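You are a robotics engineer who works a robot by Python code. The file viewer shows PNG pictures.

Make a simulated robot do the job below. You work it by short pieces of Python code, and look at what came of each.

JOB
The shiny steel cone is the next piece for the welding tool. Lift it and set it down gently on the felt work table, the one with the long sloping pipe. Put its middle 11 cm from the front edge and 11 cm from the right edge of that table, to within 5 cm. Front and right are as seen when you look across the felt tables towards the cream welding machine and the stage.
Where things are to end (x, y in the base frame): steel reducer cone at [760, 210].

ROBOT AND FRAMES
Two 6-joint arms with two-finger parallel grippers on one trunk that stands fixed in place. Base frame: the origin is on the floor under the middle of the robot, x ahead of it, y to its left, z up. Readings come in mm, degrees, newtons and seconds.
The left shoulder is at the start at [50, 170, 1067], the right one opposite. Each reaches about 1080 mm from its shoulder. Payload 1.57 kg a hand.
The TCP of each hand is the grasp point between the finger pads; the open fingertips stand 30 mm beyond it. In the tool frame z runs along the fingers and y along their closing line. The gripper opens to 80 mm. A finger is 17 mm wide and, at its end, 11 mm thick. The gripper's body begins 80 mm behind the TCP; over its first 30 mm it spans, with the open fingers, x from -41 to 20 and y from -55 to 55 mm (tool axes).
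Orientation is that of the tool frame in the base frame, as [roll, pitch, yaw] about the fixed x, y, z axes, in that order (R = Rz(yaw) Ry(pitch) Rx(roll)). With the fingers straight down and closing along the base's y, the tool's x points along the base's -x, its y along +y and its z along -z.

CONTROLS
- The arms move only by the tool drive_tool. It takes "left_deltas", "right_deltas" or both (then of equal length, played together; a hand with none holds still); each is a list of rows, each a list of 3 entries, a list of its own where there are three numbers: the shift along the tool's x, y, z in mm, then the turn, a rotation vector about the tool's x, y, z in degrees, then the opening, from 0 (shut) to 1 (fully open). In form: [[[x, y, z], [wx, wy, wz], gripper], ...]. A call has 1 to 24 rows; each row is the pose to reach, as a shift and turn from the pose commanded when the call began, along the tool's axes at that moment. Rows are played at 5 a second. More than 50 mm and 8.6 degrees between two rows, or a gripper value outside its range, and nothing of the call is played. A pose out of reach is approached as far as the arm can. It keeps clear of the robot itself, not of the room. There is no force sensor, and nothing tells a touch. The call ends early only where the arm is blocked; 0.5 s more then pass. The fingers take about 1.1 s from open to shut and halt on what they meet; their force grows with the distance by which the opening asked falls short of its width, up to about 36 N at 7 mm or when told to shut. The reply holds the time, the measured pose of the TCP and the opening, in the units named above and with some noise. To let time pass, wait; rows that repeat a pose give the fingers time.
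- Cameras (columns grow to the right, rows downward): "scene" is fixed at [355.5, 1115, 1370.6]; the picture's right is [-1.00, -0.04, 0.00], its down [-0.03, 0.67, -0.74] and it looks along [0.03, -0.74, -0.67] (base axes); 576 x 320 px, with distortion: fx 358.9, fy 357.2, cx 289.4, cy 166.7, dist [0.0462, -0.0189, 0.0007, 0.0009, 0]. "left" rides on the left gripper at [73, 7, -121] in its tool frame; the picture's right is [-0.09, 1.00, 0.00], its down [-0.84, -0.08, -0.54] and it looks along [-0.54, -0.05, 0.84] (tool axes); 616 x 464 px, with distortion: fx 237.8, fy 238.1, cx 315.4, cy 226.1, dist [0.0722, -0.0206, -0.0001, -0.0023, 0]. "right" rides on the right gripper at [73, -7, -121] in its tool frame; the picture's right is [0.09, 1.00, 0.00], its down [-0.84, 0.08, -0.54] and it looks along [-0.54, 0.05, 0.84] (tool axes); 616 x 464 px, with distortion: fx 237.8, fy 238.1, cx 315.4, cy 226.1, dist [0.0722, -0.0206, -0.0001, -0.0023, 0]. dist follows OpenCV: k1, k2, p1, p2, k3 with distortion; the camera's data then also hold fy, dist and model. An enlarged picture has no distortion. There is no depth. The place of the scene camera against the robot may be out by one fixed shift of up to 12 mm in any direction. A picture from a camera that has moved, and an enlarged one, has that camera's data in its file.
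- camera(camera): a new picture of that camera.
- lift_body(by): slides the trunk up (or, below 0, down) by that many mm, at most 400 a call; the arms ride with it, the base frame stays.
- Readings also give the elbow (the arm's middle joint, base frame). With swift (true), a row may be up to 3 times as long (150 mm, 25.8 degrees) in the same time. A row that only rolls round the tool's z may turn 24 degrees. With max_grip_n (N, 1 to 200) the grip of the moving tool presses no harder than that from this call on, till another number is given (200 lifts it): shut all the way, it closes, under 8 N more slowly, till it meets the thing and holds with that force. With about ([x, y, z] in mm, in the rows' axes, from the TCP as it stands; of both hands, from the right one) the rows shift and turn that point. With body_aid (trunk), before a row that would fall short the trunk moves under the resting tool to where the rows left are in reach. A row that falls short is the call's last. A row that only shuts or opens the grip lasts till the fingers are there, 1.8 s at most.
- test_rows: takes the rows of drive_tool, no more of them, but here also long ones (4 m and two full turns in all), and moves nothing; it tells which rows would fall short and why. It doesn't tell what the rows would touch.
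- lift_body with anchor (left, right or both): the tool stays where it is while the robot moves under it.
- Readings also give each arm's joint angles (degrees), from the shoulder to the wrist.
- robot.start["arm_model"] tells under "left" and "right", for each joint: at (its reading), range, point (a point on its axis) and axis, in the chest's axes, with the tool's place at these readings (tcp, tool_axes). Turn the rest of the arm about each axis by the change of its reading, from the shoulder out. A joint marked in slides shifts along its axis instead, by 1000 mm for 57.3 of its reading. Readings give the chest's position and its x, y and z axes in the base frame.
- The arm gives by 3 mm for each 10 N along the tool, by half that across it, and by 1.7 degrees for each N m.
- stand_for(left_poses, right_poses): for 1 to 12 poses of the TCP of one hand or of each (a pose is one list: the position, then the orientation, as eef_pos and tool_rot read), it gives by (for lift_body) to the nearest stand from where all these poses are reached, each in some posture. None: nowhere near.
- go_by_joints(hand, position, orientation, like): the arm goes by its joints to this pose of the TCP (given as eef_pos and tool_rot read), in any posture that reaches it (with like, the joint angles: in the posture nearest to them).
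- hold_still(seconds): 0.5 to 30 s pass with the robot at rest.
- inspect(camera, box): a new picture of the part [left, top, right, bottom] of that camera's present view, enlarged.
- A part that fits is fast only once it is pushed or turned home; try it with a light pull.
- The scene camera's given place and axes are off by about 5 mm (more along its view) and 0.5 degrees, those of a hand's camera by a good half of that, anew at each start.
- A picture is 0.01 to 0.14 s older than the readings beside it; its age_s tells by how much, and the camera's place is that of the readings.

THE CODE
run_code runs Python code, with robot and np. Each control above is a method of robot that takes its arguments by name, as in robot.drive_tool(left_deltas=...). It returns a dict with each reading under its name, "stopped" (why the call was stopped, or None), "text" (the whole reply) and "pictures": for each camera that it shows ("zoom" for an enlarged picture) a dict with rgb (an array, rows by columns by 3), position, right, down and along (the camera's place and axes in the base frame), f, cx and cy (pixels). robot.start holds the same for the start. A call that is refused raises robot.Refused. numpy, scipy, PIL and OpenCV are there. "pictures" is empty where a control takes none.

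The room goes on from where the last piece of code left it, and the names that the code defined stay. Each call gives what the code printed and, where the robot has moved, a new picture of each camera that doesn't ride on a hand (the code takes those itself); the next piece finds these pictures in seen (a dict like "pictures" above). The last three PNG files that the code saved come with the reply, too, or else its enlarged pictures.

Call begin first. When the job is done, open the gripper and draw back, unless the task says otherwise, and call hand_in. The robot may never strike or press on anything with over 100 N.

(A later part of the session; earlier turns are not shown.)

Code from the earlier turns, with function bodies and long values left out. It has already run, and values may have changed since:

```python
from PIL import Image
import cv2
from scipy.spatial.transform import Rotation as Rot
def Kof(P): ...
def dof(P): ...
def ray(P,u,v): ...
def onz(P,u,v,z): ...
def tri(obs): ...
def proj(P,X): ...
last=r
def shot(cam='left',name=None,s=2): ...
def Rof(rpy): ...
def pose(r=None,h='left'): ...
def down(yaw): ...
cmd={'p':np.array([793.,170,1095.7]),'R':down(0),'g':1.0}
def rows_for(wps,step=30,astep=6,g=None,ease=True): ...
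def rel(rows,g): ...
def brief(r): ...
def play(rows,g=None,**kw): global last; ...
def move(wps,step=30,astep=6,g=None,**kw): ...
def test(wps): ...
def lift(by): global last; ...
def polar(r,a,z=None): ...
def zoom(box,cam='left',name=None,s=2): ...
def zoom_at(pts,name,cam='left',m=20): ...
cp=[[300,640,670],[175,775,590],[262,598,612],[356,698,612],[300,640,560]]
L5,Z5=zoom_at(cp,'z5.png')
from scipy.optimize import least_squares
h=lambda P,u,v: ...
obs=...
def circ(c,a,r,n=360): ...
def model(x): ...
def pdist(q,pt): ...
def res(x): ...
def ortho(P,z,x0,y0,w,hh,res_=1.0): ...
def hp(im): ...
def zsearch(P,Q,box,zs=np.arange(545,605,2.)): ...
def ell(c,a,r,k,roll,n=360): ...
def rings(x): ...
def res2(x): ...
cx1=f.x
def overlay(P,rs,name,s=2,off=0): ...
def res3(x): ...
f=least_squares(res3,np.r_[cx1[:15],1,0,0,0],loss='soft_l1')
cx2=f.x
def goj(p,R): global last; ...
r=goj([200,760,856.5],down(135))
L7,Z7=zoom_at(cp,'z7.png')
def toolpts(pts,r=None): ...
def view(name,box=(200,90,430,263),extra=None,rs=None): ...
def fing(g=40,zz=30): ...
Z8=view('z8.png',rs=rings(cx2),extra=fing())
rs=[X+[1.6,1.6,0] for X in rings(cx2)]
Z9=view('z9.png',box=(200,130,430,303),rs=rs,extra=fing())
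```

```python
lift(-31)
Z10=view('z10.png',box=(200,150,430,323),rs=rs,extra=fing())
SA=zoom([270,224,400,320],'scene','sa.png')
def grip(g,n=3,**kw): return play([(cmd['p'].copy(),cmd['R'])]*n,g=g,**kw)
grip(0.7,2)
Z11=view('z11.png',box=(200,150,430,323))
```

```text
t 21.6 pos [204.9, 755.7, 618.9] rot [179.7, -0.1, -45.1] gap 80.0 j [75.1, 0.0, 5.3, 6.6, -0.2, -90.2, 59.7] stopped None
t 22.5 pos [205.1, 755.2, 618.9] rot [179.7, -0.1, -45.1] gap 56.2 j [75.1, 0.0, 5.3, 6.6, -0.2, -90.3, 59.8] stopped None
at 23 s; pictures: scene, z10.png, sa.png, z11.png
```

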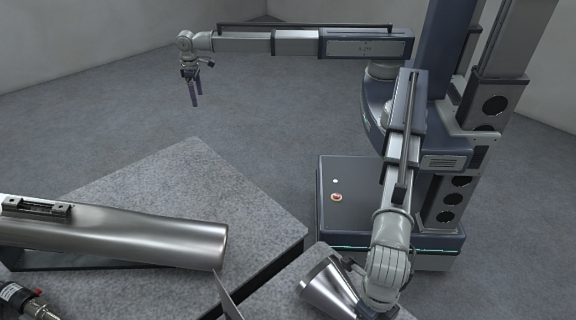

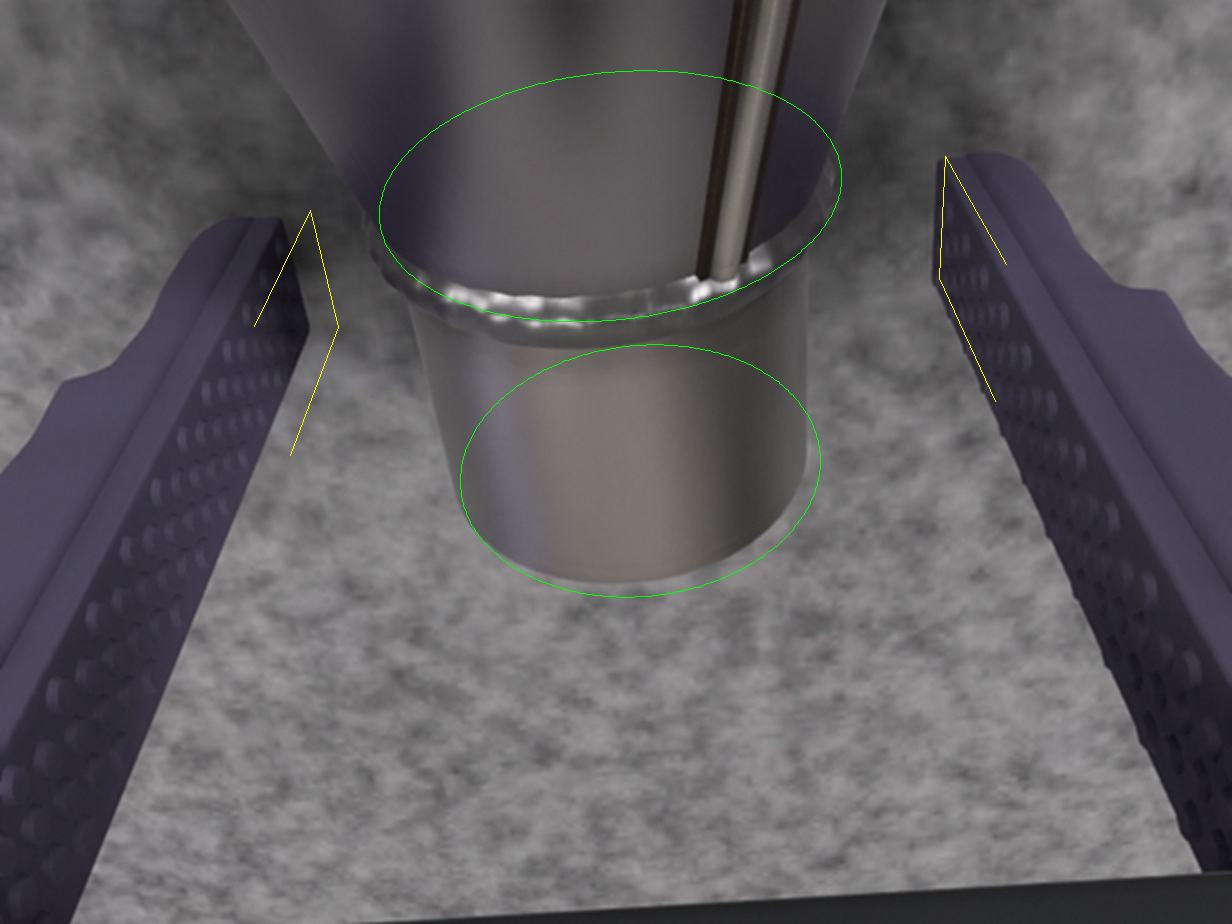

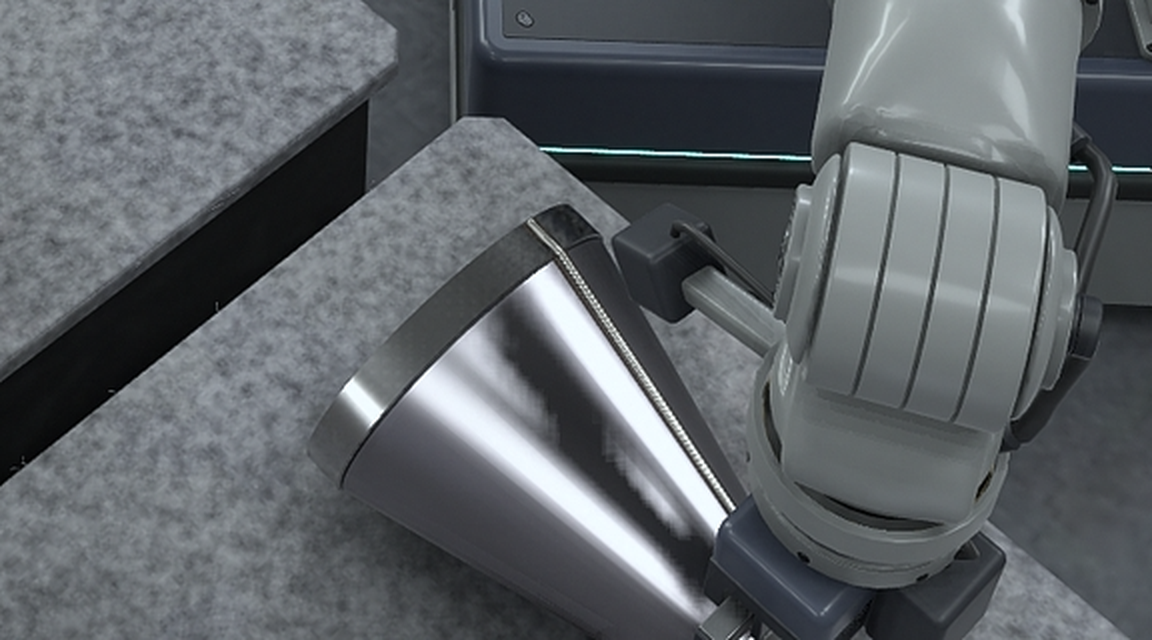

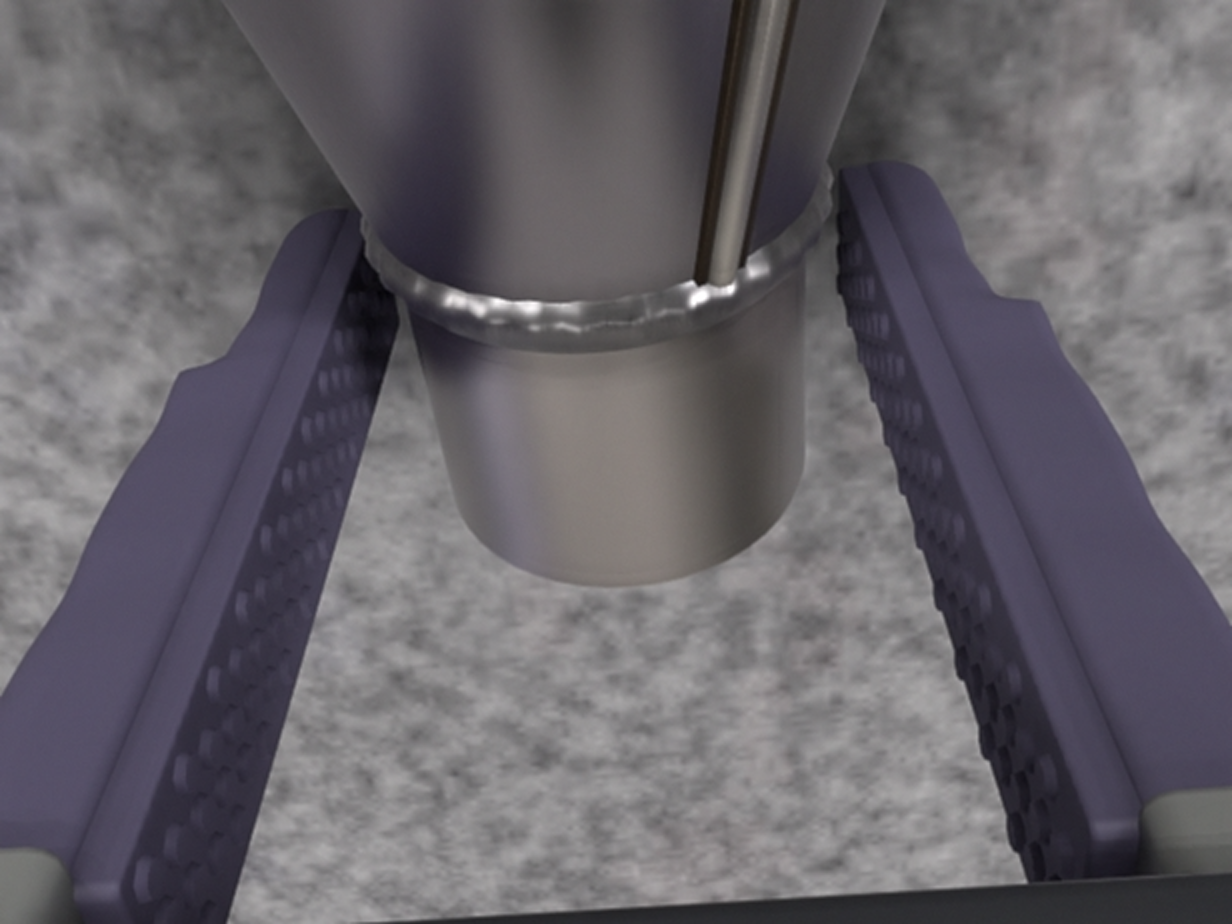

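```python
grip(0.0,5)
zg=last['left_eef_pos'][2];zcmd_g=cmd['p'][2];pg,Rg=pose()
Z12=view('z12.png',box=(200,150,430,323));G0=shot('left')
SB=zoom([270,224,400,320],'scene')
lift(15)
last=robot.hold_still(seconds=1.5);brief(last)
Z13=view('z13.png',box=(200,150,430,323));G1=shot('left')
SC=zoom([270,224,400,320],'scene')
Image.fromarray(np.vstack([SB['rgb'],SC['rgb']])).resize((1152,1280),Image.LANCZOS).save('sc.png')
```

```text
t 24.3 pos [204.9, 755.3, 619.0] rot [179.9, 0.1, -45.1] gap 45.4 j [75.2, 0.0, 5.3, 6.5, -0.1, -90.0, 59.7] stopped None
t 25.2 pos [204.6, 755.6, 634.9] rot [180.0, 0.2, -45.1] gap 45.4 j [75.1, 0.0, 5.2, 6.5, -0.2, -89.8, 59.8] stopped None
t 26.7 pos [204.5, 755.5, 634.8] rot [180.0, 0.2, -45.0] gap 45.4 j [75.1, 0.0, 5.2, 6.5, -0.2, -89.8, 59.8] stopped None
at 27 s; pictures: scene, z12.png, z13.png, sc.png
```

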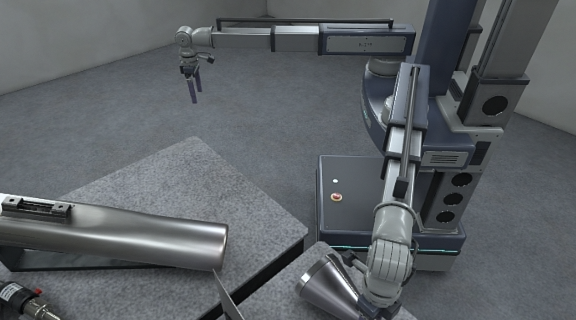

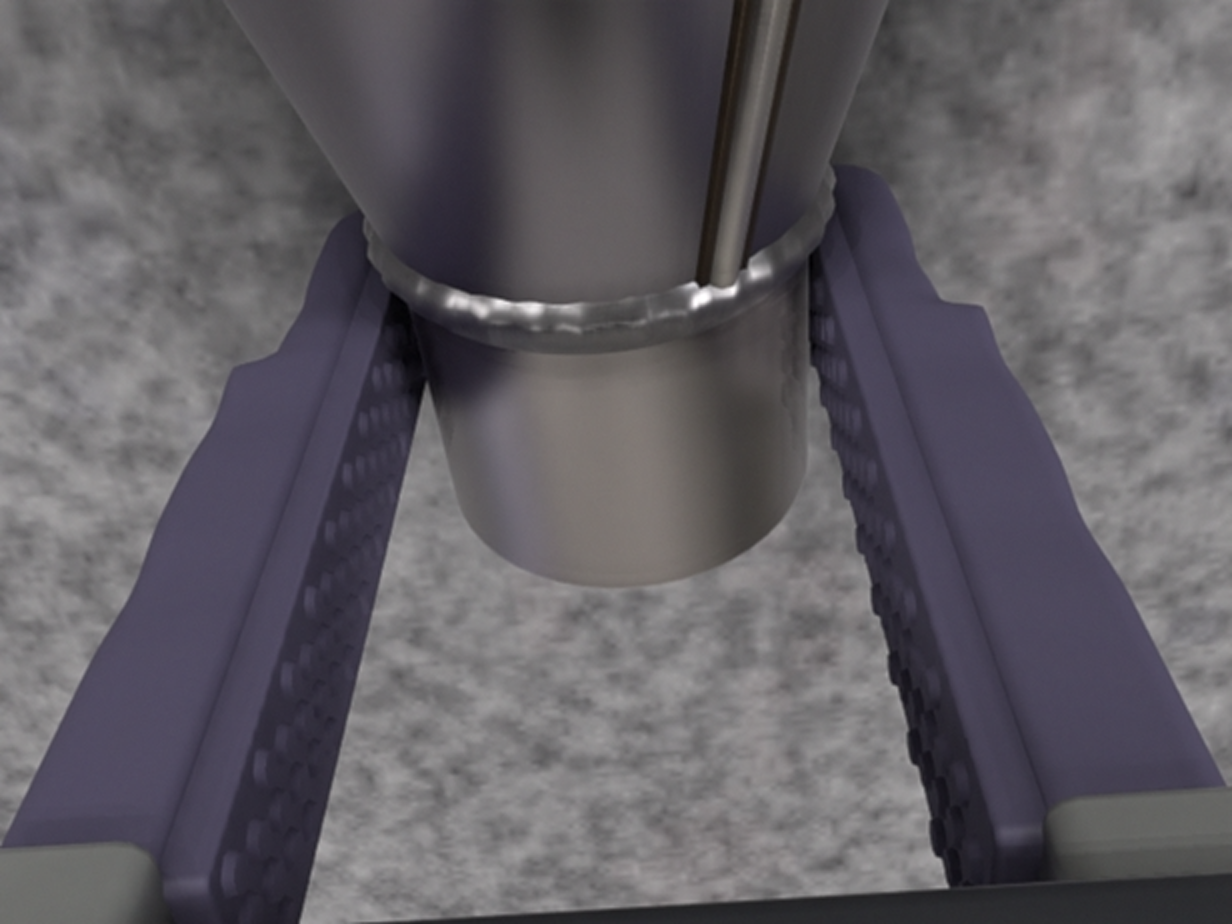

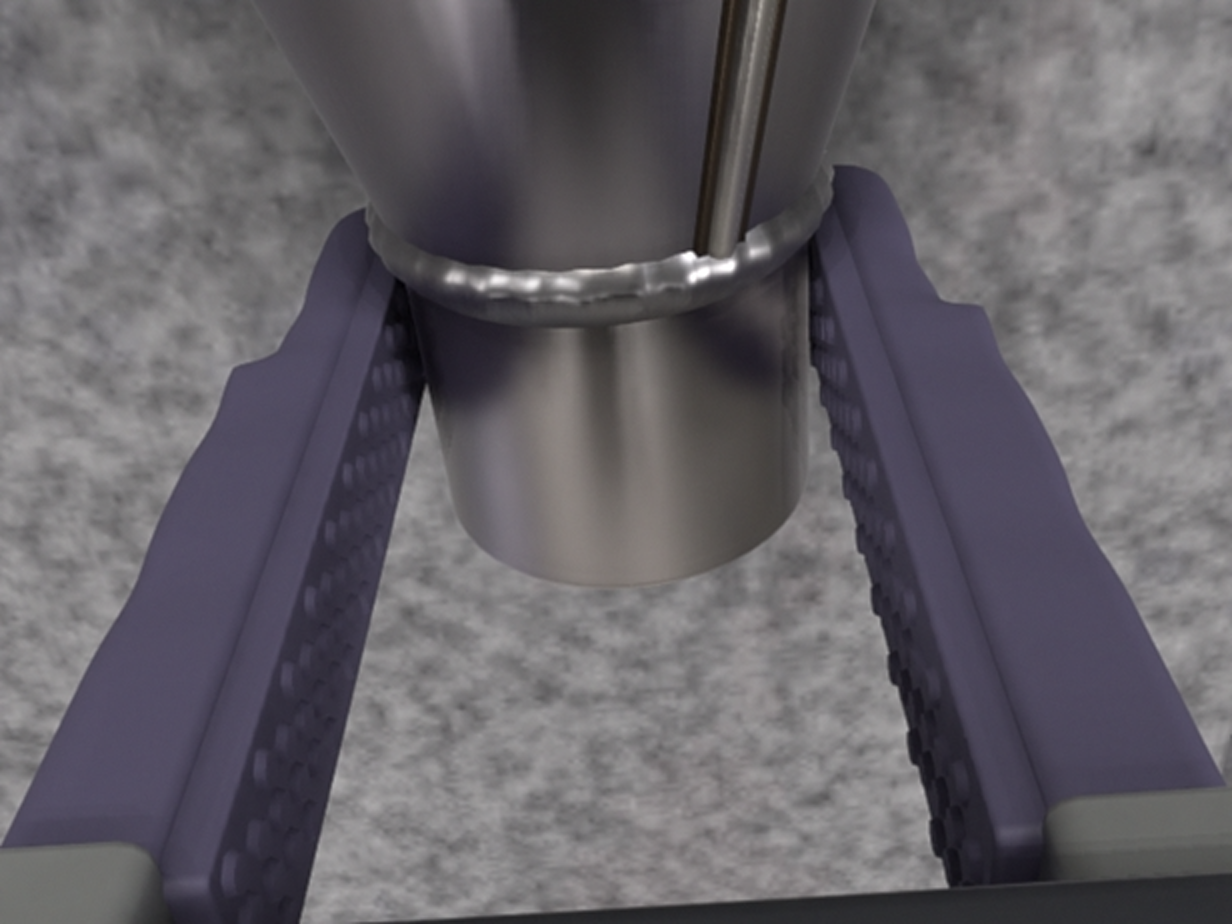

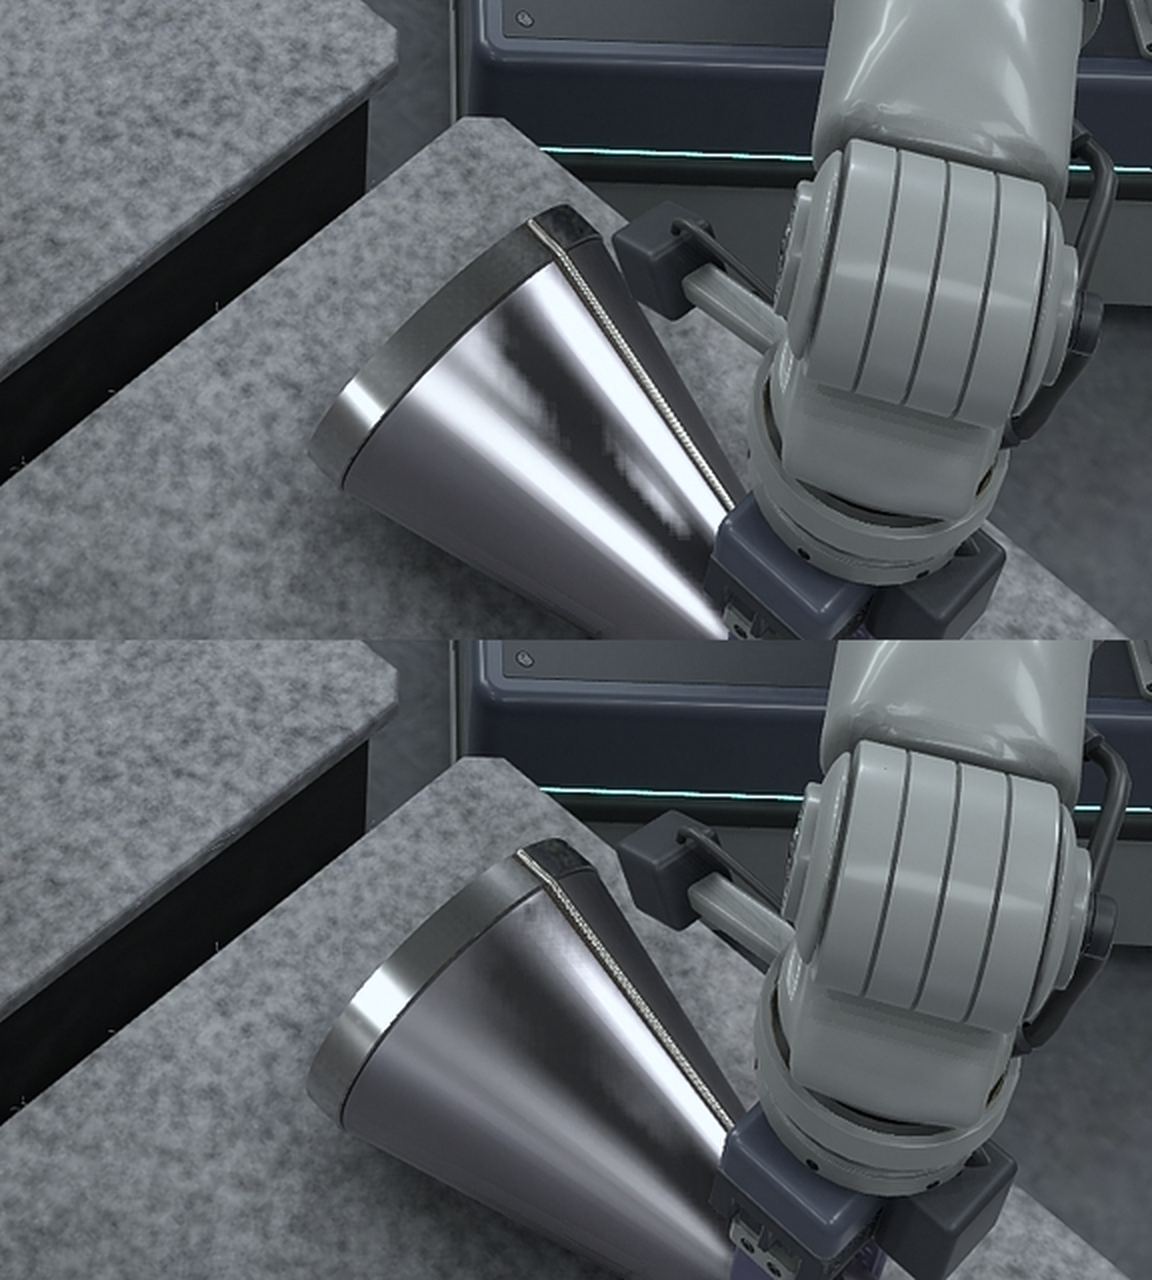

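```python
lift(-9);lift(-6)
Z14=view('z14.png',box=(200,150,430,323))
grip(0.62,3);grip(1.0,4)
Z15=view('z15.png',box=(200,150,430,323))
lift(200)
SD=zoom([270,224,400,320],'scene')
Image.fromarray(np.vstack([SA['rgb'],SD['rgb']])).resize((1152,1280),Image.LANCZOS).save('sc.png')
```

```text
t 27.6 pos [204.4, 756.7, 625.8] rot [180.0, -0.5, -45.0] gap 45.4 j [75.4, 0.0, 5.3, 6.6, 0.4, -90.2, 59.6] stopped None
t 28.2 pos [204.2, 758.0, 620.3] rot [179.9, -1.0, -45.1] gap 45.4 j [75.6, 0.0, 5.3, 6.6, 0.8, -90.5, 59.4] stopped None
t 30.1 pos [206.4, 756.3, 618.6] rot [179.9, -0.2, -45.1] gap 50.1 j [75.2, 0.0, 5.3, 6.5, 0.1, -90.2, 59.7] stopped None
t 31.6 pos [206.5, 756.8, 618.6] rot [179.8, -0.2, -45.1] gap 80.1 j [75.2, 0.0, 5.3, 6.6, 0.1, -90.2, 59.7] stopped None
t 34.4 pos [204.9, 757.6, 818.5] rot [179.8, -0.2, -45.1] gap 80.1 j [75.2, 0.0, 5.3, 6.6, 0.1, -90.2, 59.7] stopped None
at 34 s; pictures: scene, z14.png, z15.png, sc.png
```

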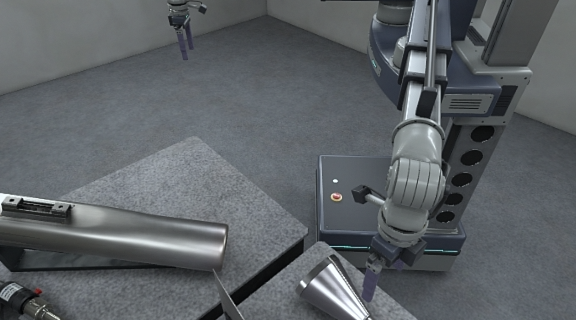

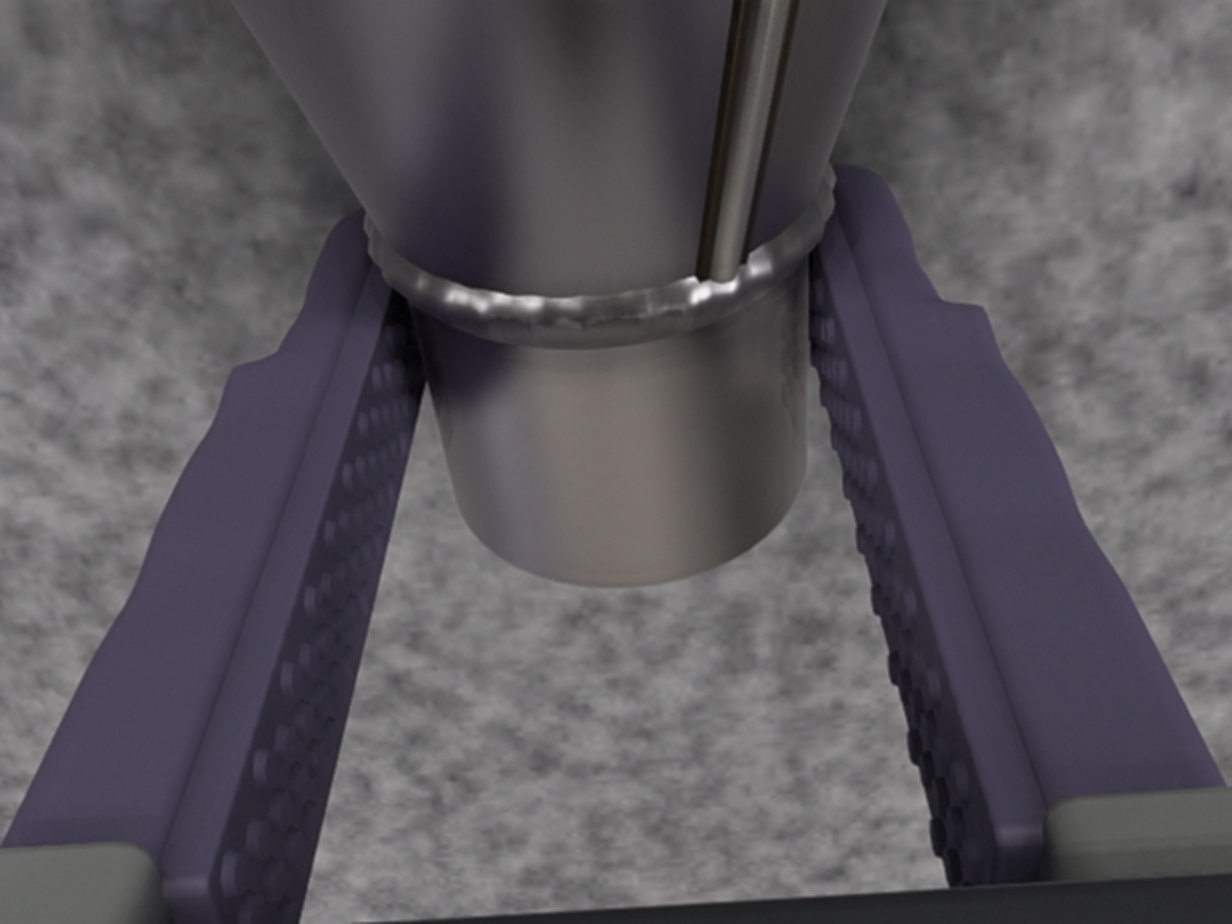

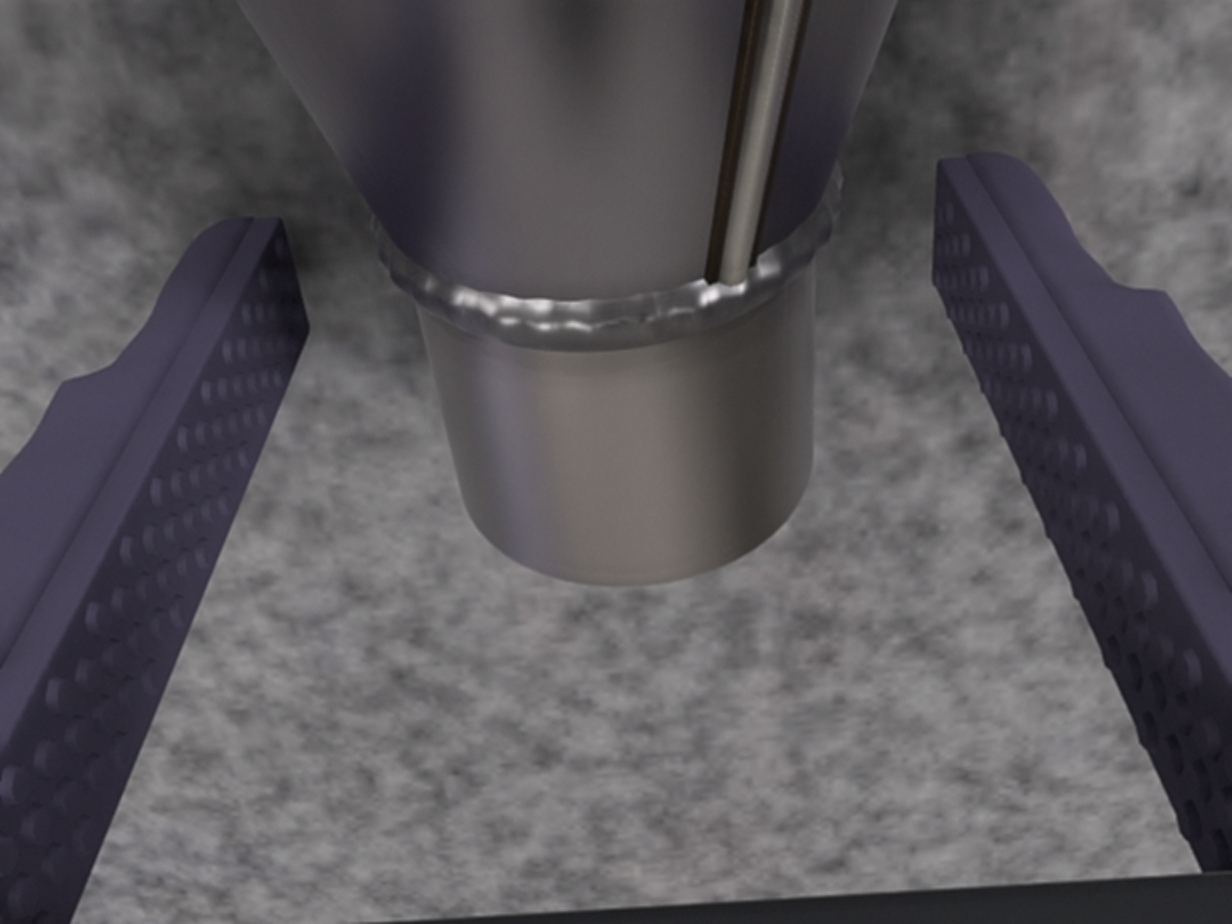

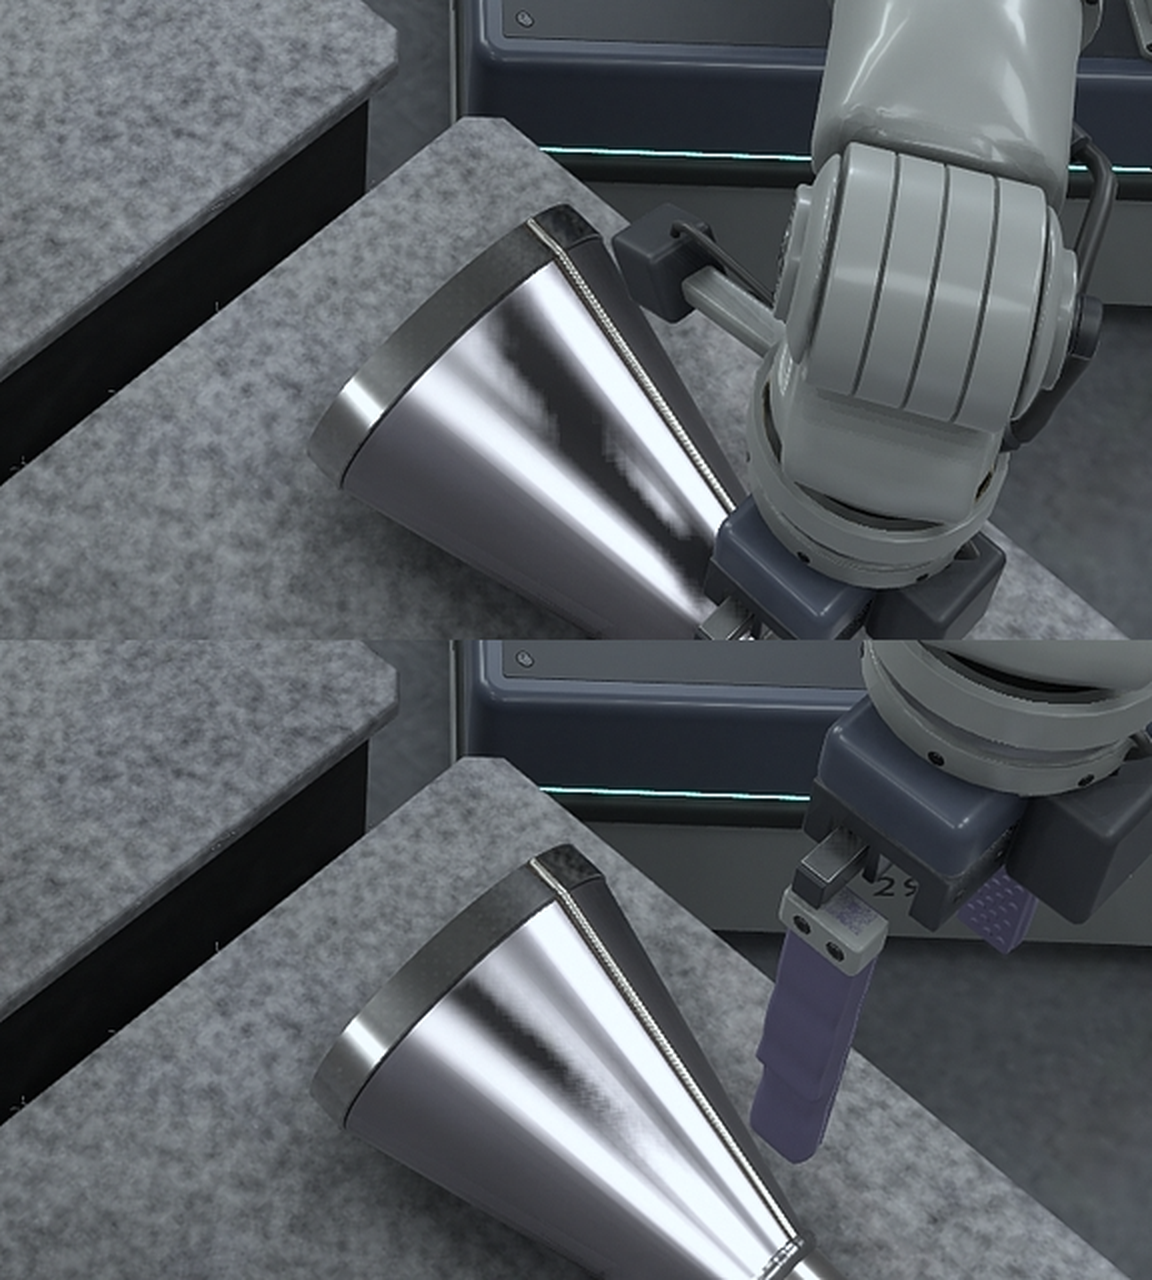

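```python
def side(az,tilt):
    a_,t=np.radians([az,tilt]);z=np.array([np.cos(t)*np.cos(a_),np.cos(t)*np.sin(a_),-np.sin(t)]);x=np.array([-np.sin(a_),np.cos(a_),0]);y=np.cross(z,x)
    return Rot.from_matrix(np.c_[x,y,z])
Rc=side(135,16);print(Rc.as_matrix()*100)
wz=cmd['p'][2]+220;print(wz,last['chest position'])
ppre=np.array([353.,610,last['left_eef_pos'][2]+220-220*np.sin(np.radians(16))])
print(robot.stand_for(left_poses=[[*ppre,*Rc.as_euler('xyz',degrees=True)]])['text'])
r=goj(ppre,Rc);print(r['text'])
L16=shot('left','l16.png')
```

```text
[[-70.7 -19.5 -68. ]
 [-70.7  19.5  68. ]
 [  0.   96.1 -27.6]]
1040.5 [-0.5, 1.2, 1039.3]
by: 0.0
t 36.9 pos [352.3, 609.2, 979.6] rot [106.1, -0.1, -135.1] gap 80.1 j [32.6, 0.0, 3.3, 4.5, -73.6, -101.8, 3.4] stopped None
time: 36.9
left_eef_pos: [352.3, 609.2, 979.6]
left_tool_rot: [106.1, -0.1, -135.1]
left_finger_gap: 80.1
left_joint angles: [32.6, 0.0, 3.3, 4.5, -73.6, -101.8, 3.4]
left_elbow: [420.0, 405.2, 1042.3]
right_eef_pos: [793.5, -170.5, 820.6]
right_tool_rot: [-179.9, -0.1, -179.9]
right_finger_gap: 80.1
right_joint angles: [0.0, 0.0, 8.5, 11.1, 0.0, -90.1, 0.0]
right_elbow: [692.1, -168.3, 1040.7]
trunk travel left (down, up): [-546.0, 424.0]
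chest position: [1.1, 0.5, 1039.9]
chest axes: [[1.0, 0.0, -0.0005], [0.0, 1.0, -0.0004], [0.0005, 0.0004, 1.0]]
at 37 s; pictures: scene, l16.png
```

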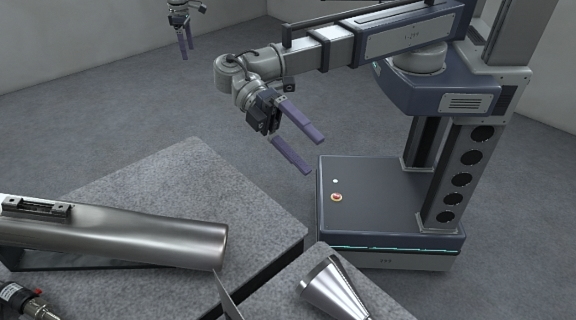

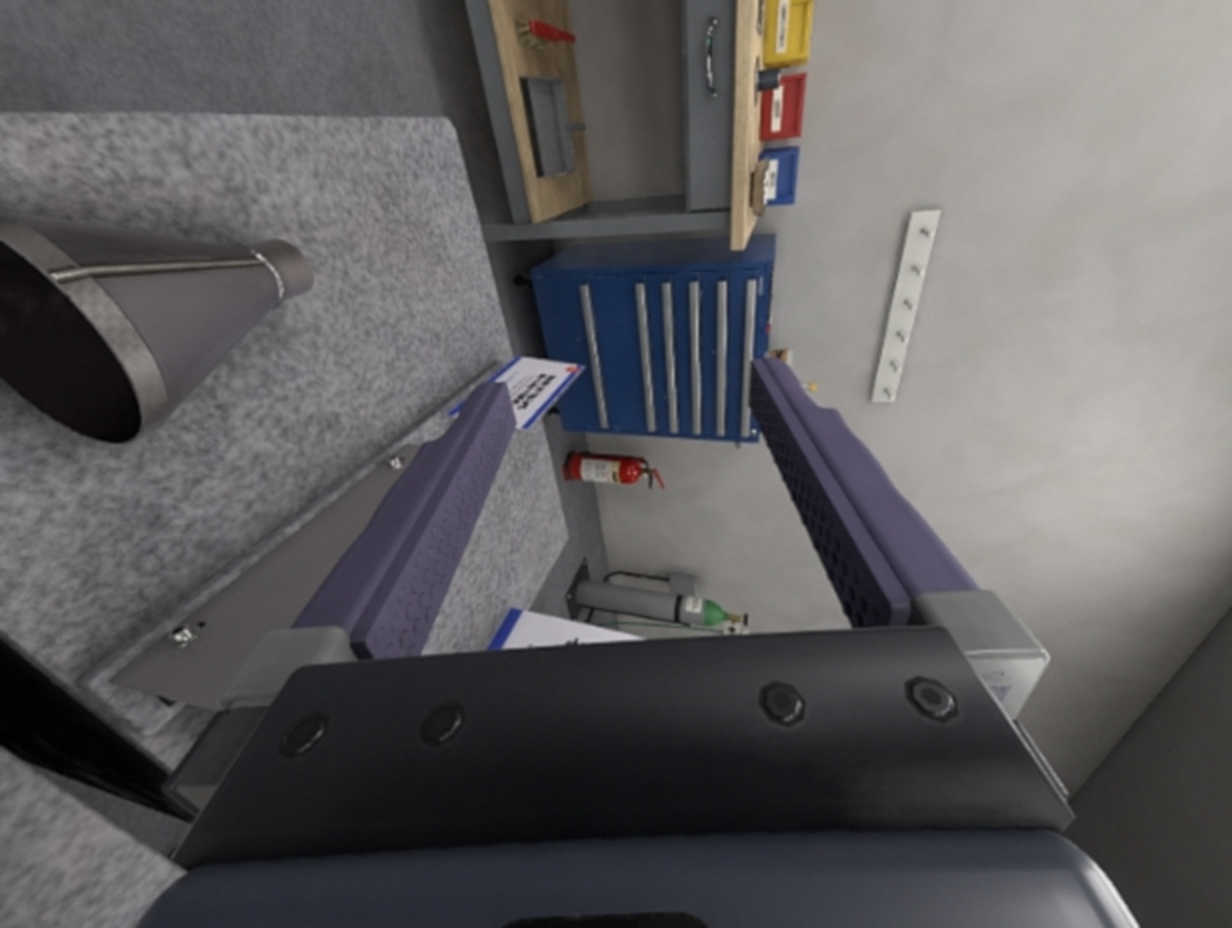

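```python
grip(0.55,3)
lift(-220)
rs=[X+[1.2,1.6,-2] for X in rings(cx2)]
L17,Z17=zoom_at(np.vstack(rs),'z17.png',m=10)
overlay(Z17,rs,'o17.png');overlay(L17,rs,'l17.png')
```

```text
t 38.3 pos [352.3, 610.2, 978.5] rot [106.1, -0.1, -135.1] gap 43.7 j [32.7, 0.0, 3.3, 4.5, -73.5, -101.7, 3.4] stopped None
t 41.3 pos [352.7, 610.7, 758.9] rot [106.1, -0.1, -135.1] gap 43.7 j [32.7, 0.0, 3.3, 4.5, -73.6, -101.7, 3.4] stopped None
at 41 s; pictures: scene, z17.png, o17.png, l17.png
```

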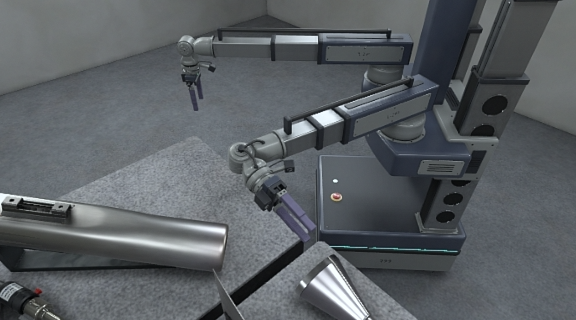

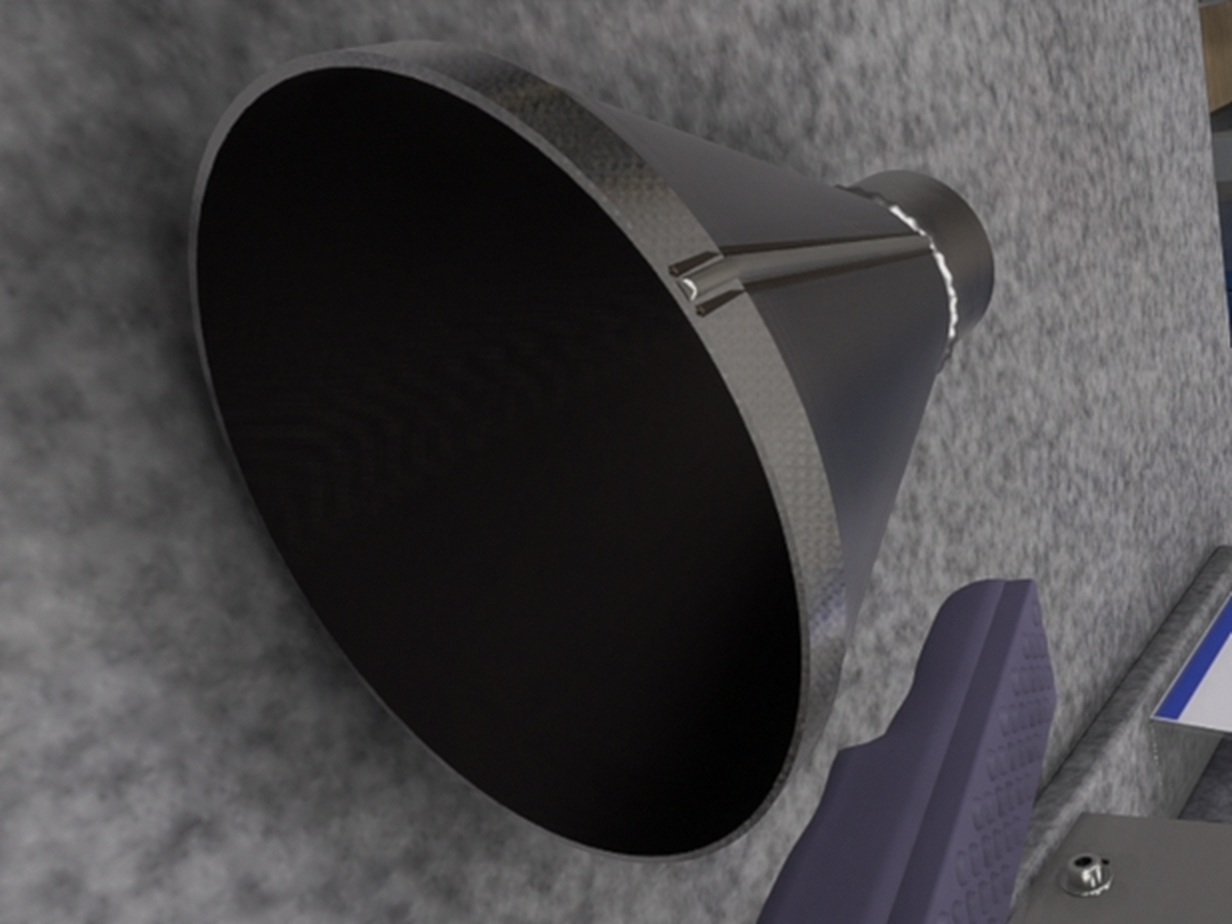

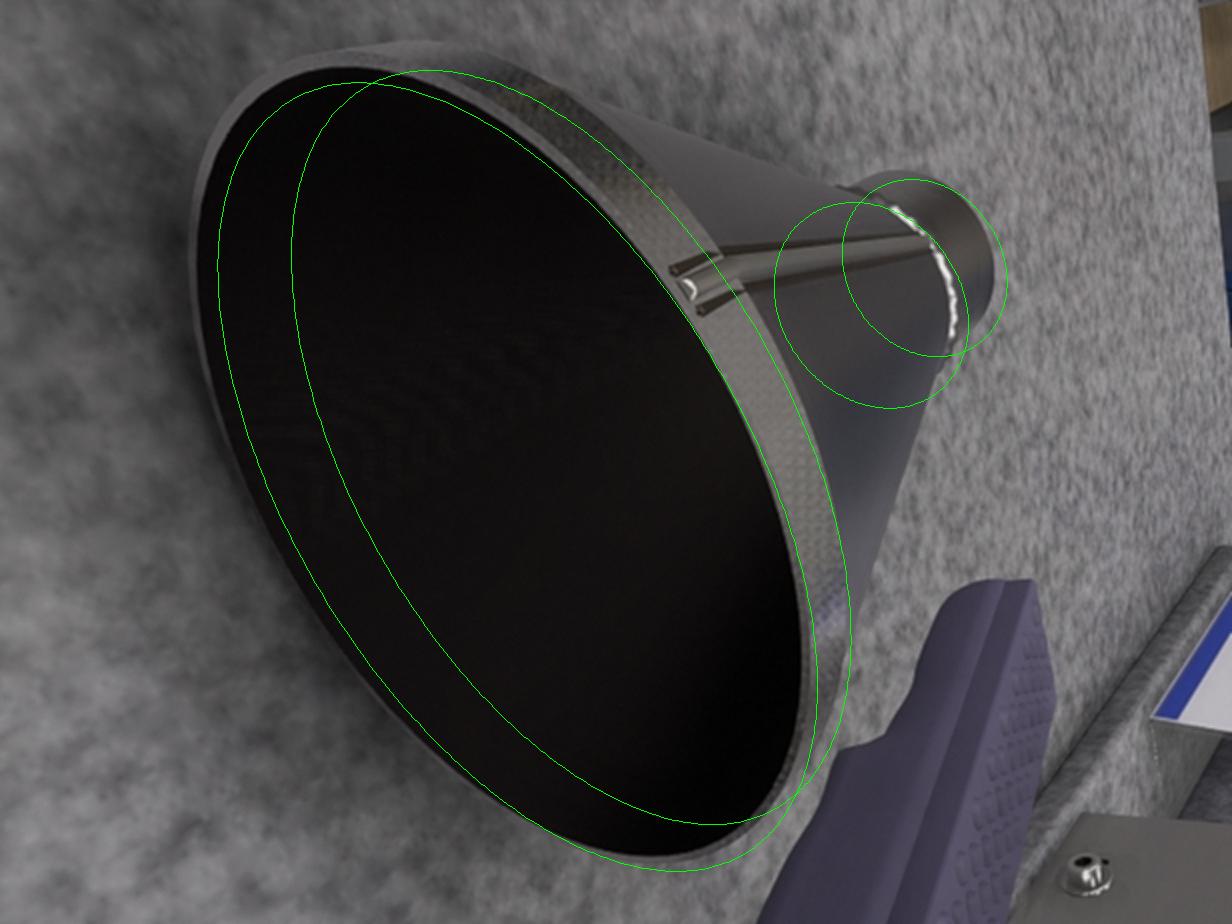

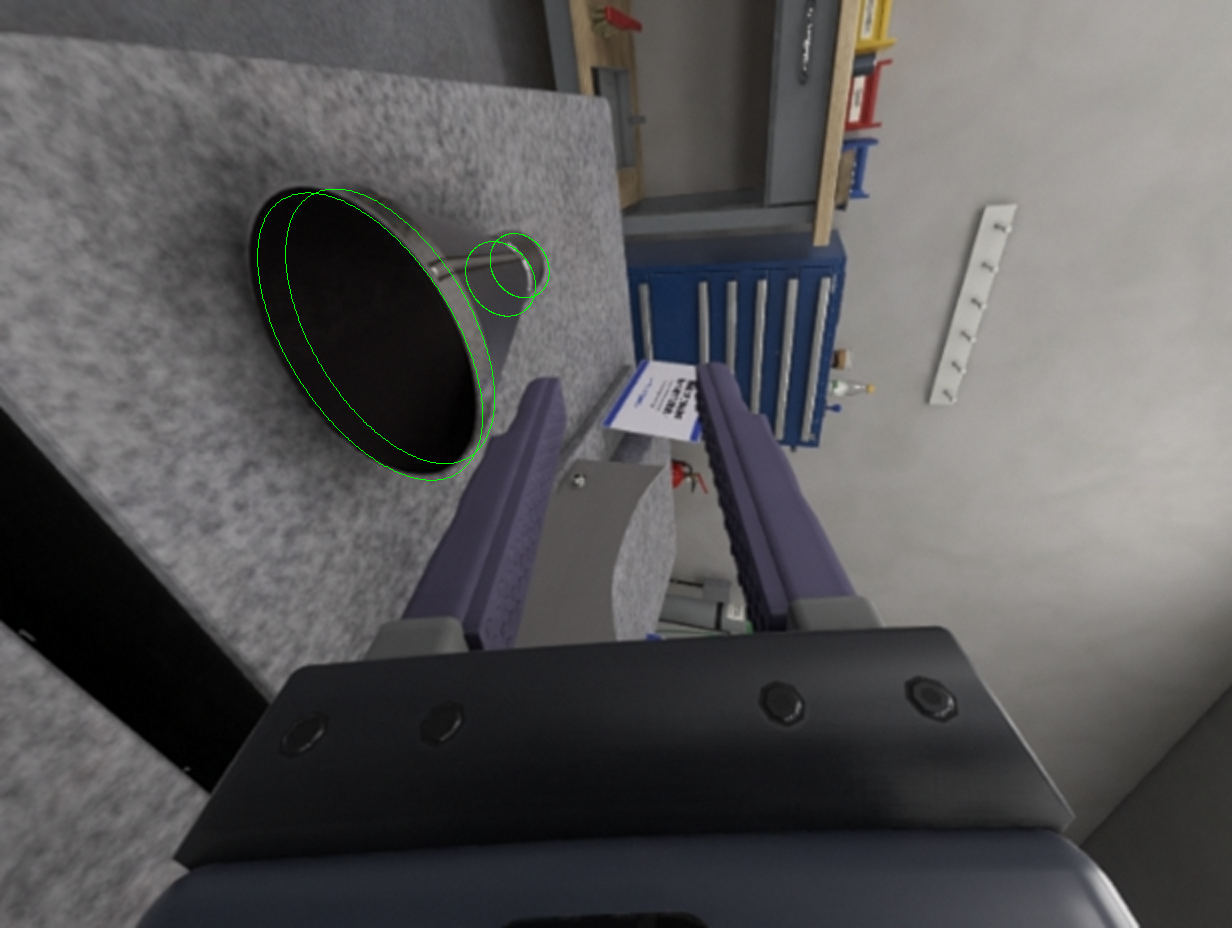

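```python
obs[0]+=[(Z17,*q) for q in [(190,260),(225,115),(345,57),(500,108),(620,212),(683,291),(760,440),(808,650),(770,805),(650,862),(500,805),(350,665),(235,470)]]
obs[1]+=[(Z17,*q) for q in [(735,272),(808,420),(660,180),(843,560)]]
obs[2]+=[(Z17,*q) for q in [(930,243),(880,205),(948,320)]]+[(Z8,665,288),(Z8,550,299),(Z8,445,275),(Z8,735,240),(Z9,697,262),(Z9,560,275),(Z9,415,230),(Z9,778,195)]
obs[3]+=[(Z17,*q) for q in [(993,265),(950,188),(975,325)]]+[(Z8,600,537),(Z8,490,495),(Z8,736,465),(Z9,610,541),(Z9,475,480),(Z9,773,445)]
def res4(x):
    rs=rings(x)
    return np.r_[res2(x),(x[15]-1)*100,(rs[1][:,2].min()-rs[3][:,2].min()),(x[10]-22.8)*2]
f=least_squares(res4,cx2,loss='soft_l1');cx3=f.x
print(np.round(f.x,2).tolist(),np.abs(f.fun).max(),f.cost)
rs=rings(cx3)
for X in rs: print(X[:-1].mean(0),X[:,2].min(),X[X[:,2].argmax()])
t1=rs[1][rs[1][:,2].argmax()];t2=rs[2][rs[2][:,2].argmax()];print('slope',np.degrees(np.arctan2(t1[2]-t2[2],np.linalg.norm((t1-t2)[:2]))))
lift(-85)
Z18=view('z18.png',box=(150,70,450,296),rs=rs,extra=fing(22))
SE=zoom([190,170,380,320],'scene','se.png')
```

```text
[316.67, 641.98, 625.98, 134.78, -8.51, 66.08, 25.39, 15.33, 141.98, 185.08, 22.96, -3.25, 6.98, -7.63, 0.69, 1.0, -1.51, 1.52, -1.23] 2.165855000475136 30.78163142053656
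[316.7 642.  626. ] 580.671140477927 [312.9 647.8 671.3]
[306.  652.7 623.7] 578.4031317610481 [302.2 658.5 669. ]
[218.5 742.7 606.5] 581.4344788816173 [215.8 745.3 631.5]
[188.5 772.9 600.1] 577.4562291770651 [186.  775.3 622.7]
slope 17.030864007211704
t 42.8 pos [352.3, 609.7, 674.8] rot [106.0, -0.1, -135.1] gap 43.7 j [32.6, 0.0, 3.4, 4.5, -73.6, -101.8, 3.4] stopped None
at 43 s; pictures: scene, z18.png, se.png
```

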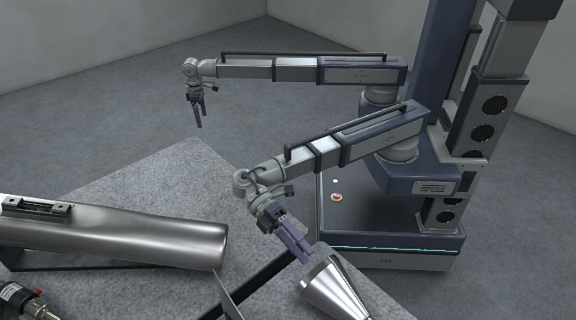

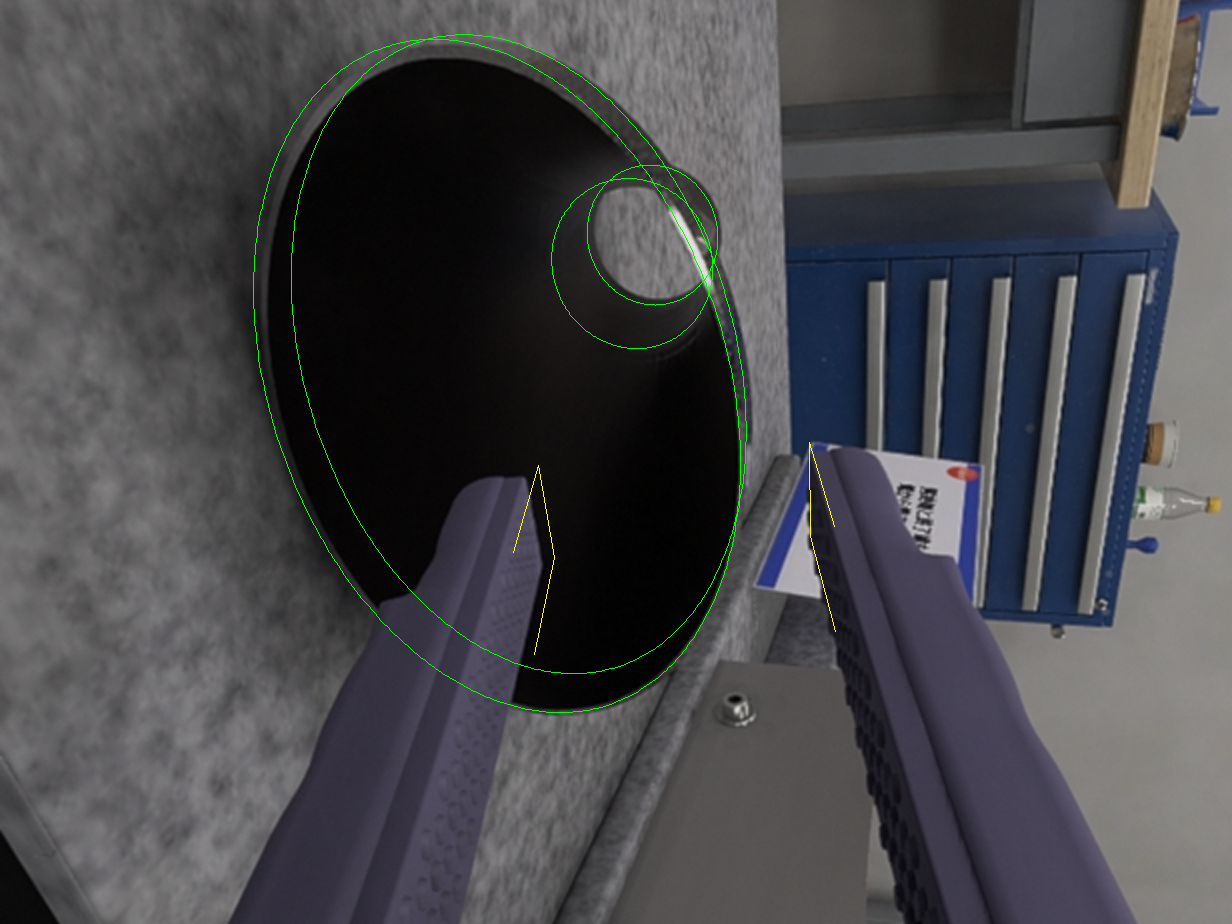

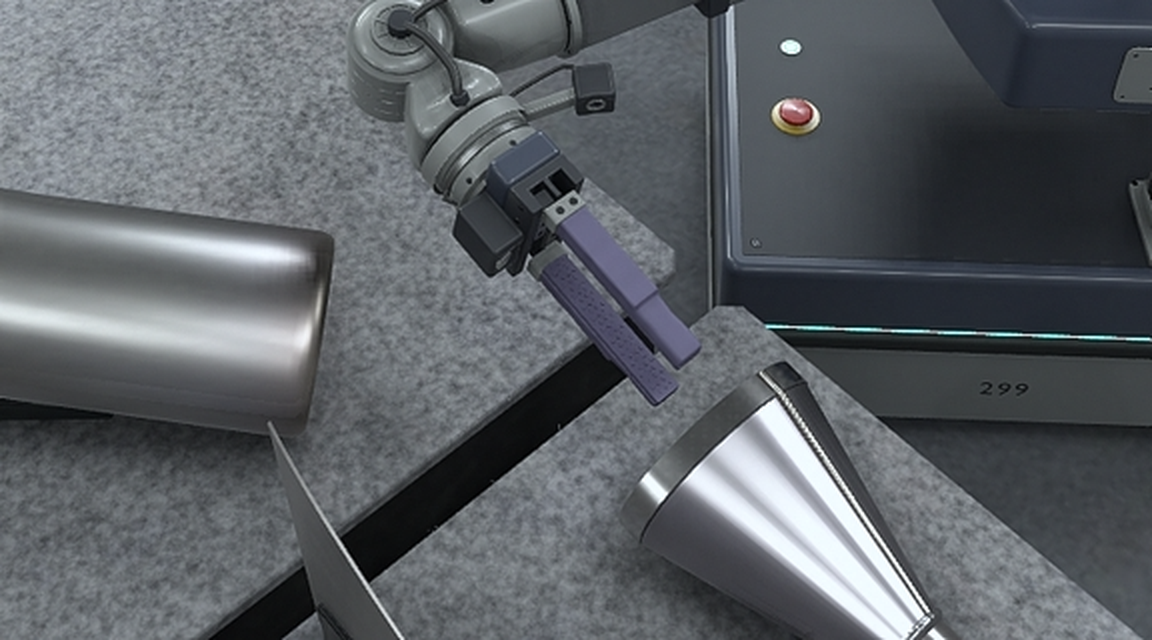

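```python
u=np.array([-0.7071,0.7071,0])
rim=np.array([312.4,647.3,671])
def at(sd): 
    q=rim+u*sd;q[2]=cmd['p'][2];return q
print(cmd['p'],(cmd['p']-rim)@u)
move([(at(-19),Rc)],step=6)
SF=zoom([190,170,380,320],'scene','sf.png')
def shift(A,B,box):
    x0,y0,x1,y1=box
    a_=A['rgb'][y0:y1,x0:x1].astype(np.float32).mean(2);b_=B['rgb'][y0:y1,x0:x1].astype(np.float32).mean(2)
    return cv2.phaseCorrelate(a_,b_)
print(SE['rgb'].shape,shift(SE,SF,(300,240,470,318)))
Z19=view('z19.png',box=(150,70,450,296),rs=rs,extra=fing(22))
```

```text
[353.  610.  672.9] -55.083089999999984
t 45.0 pos [327.0, 632.6, 674.1] rot [106.2, -0.1, -135.1] gap 43.7 j [36.4, 0.0, 3.1, 4.3, -73.7, -98.1, 2.3] stopped None
(320, 576, 3) ((0.01138394400882703, -0.0072400872346065626), 0.997534700234731)
at 45 s; pictures: scene, sf.png, z19.png
```

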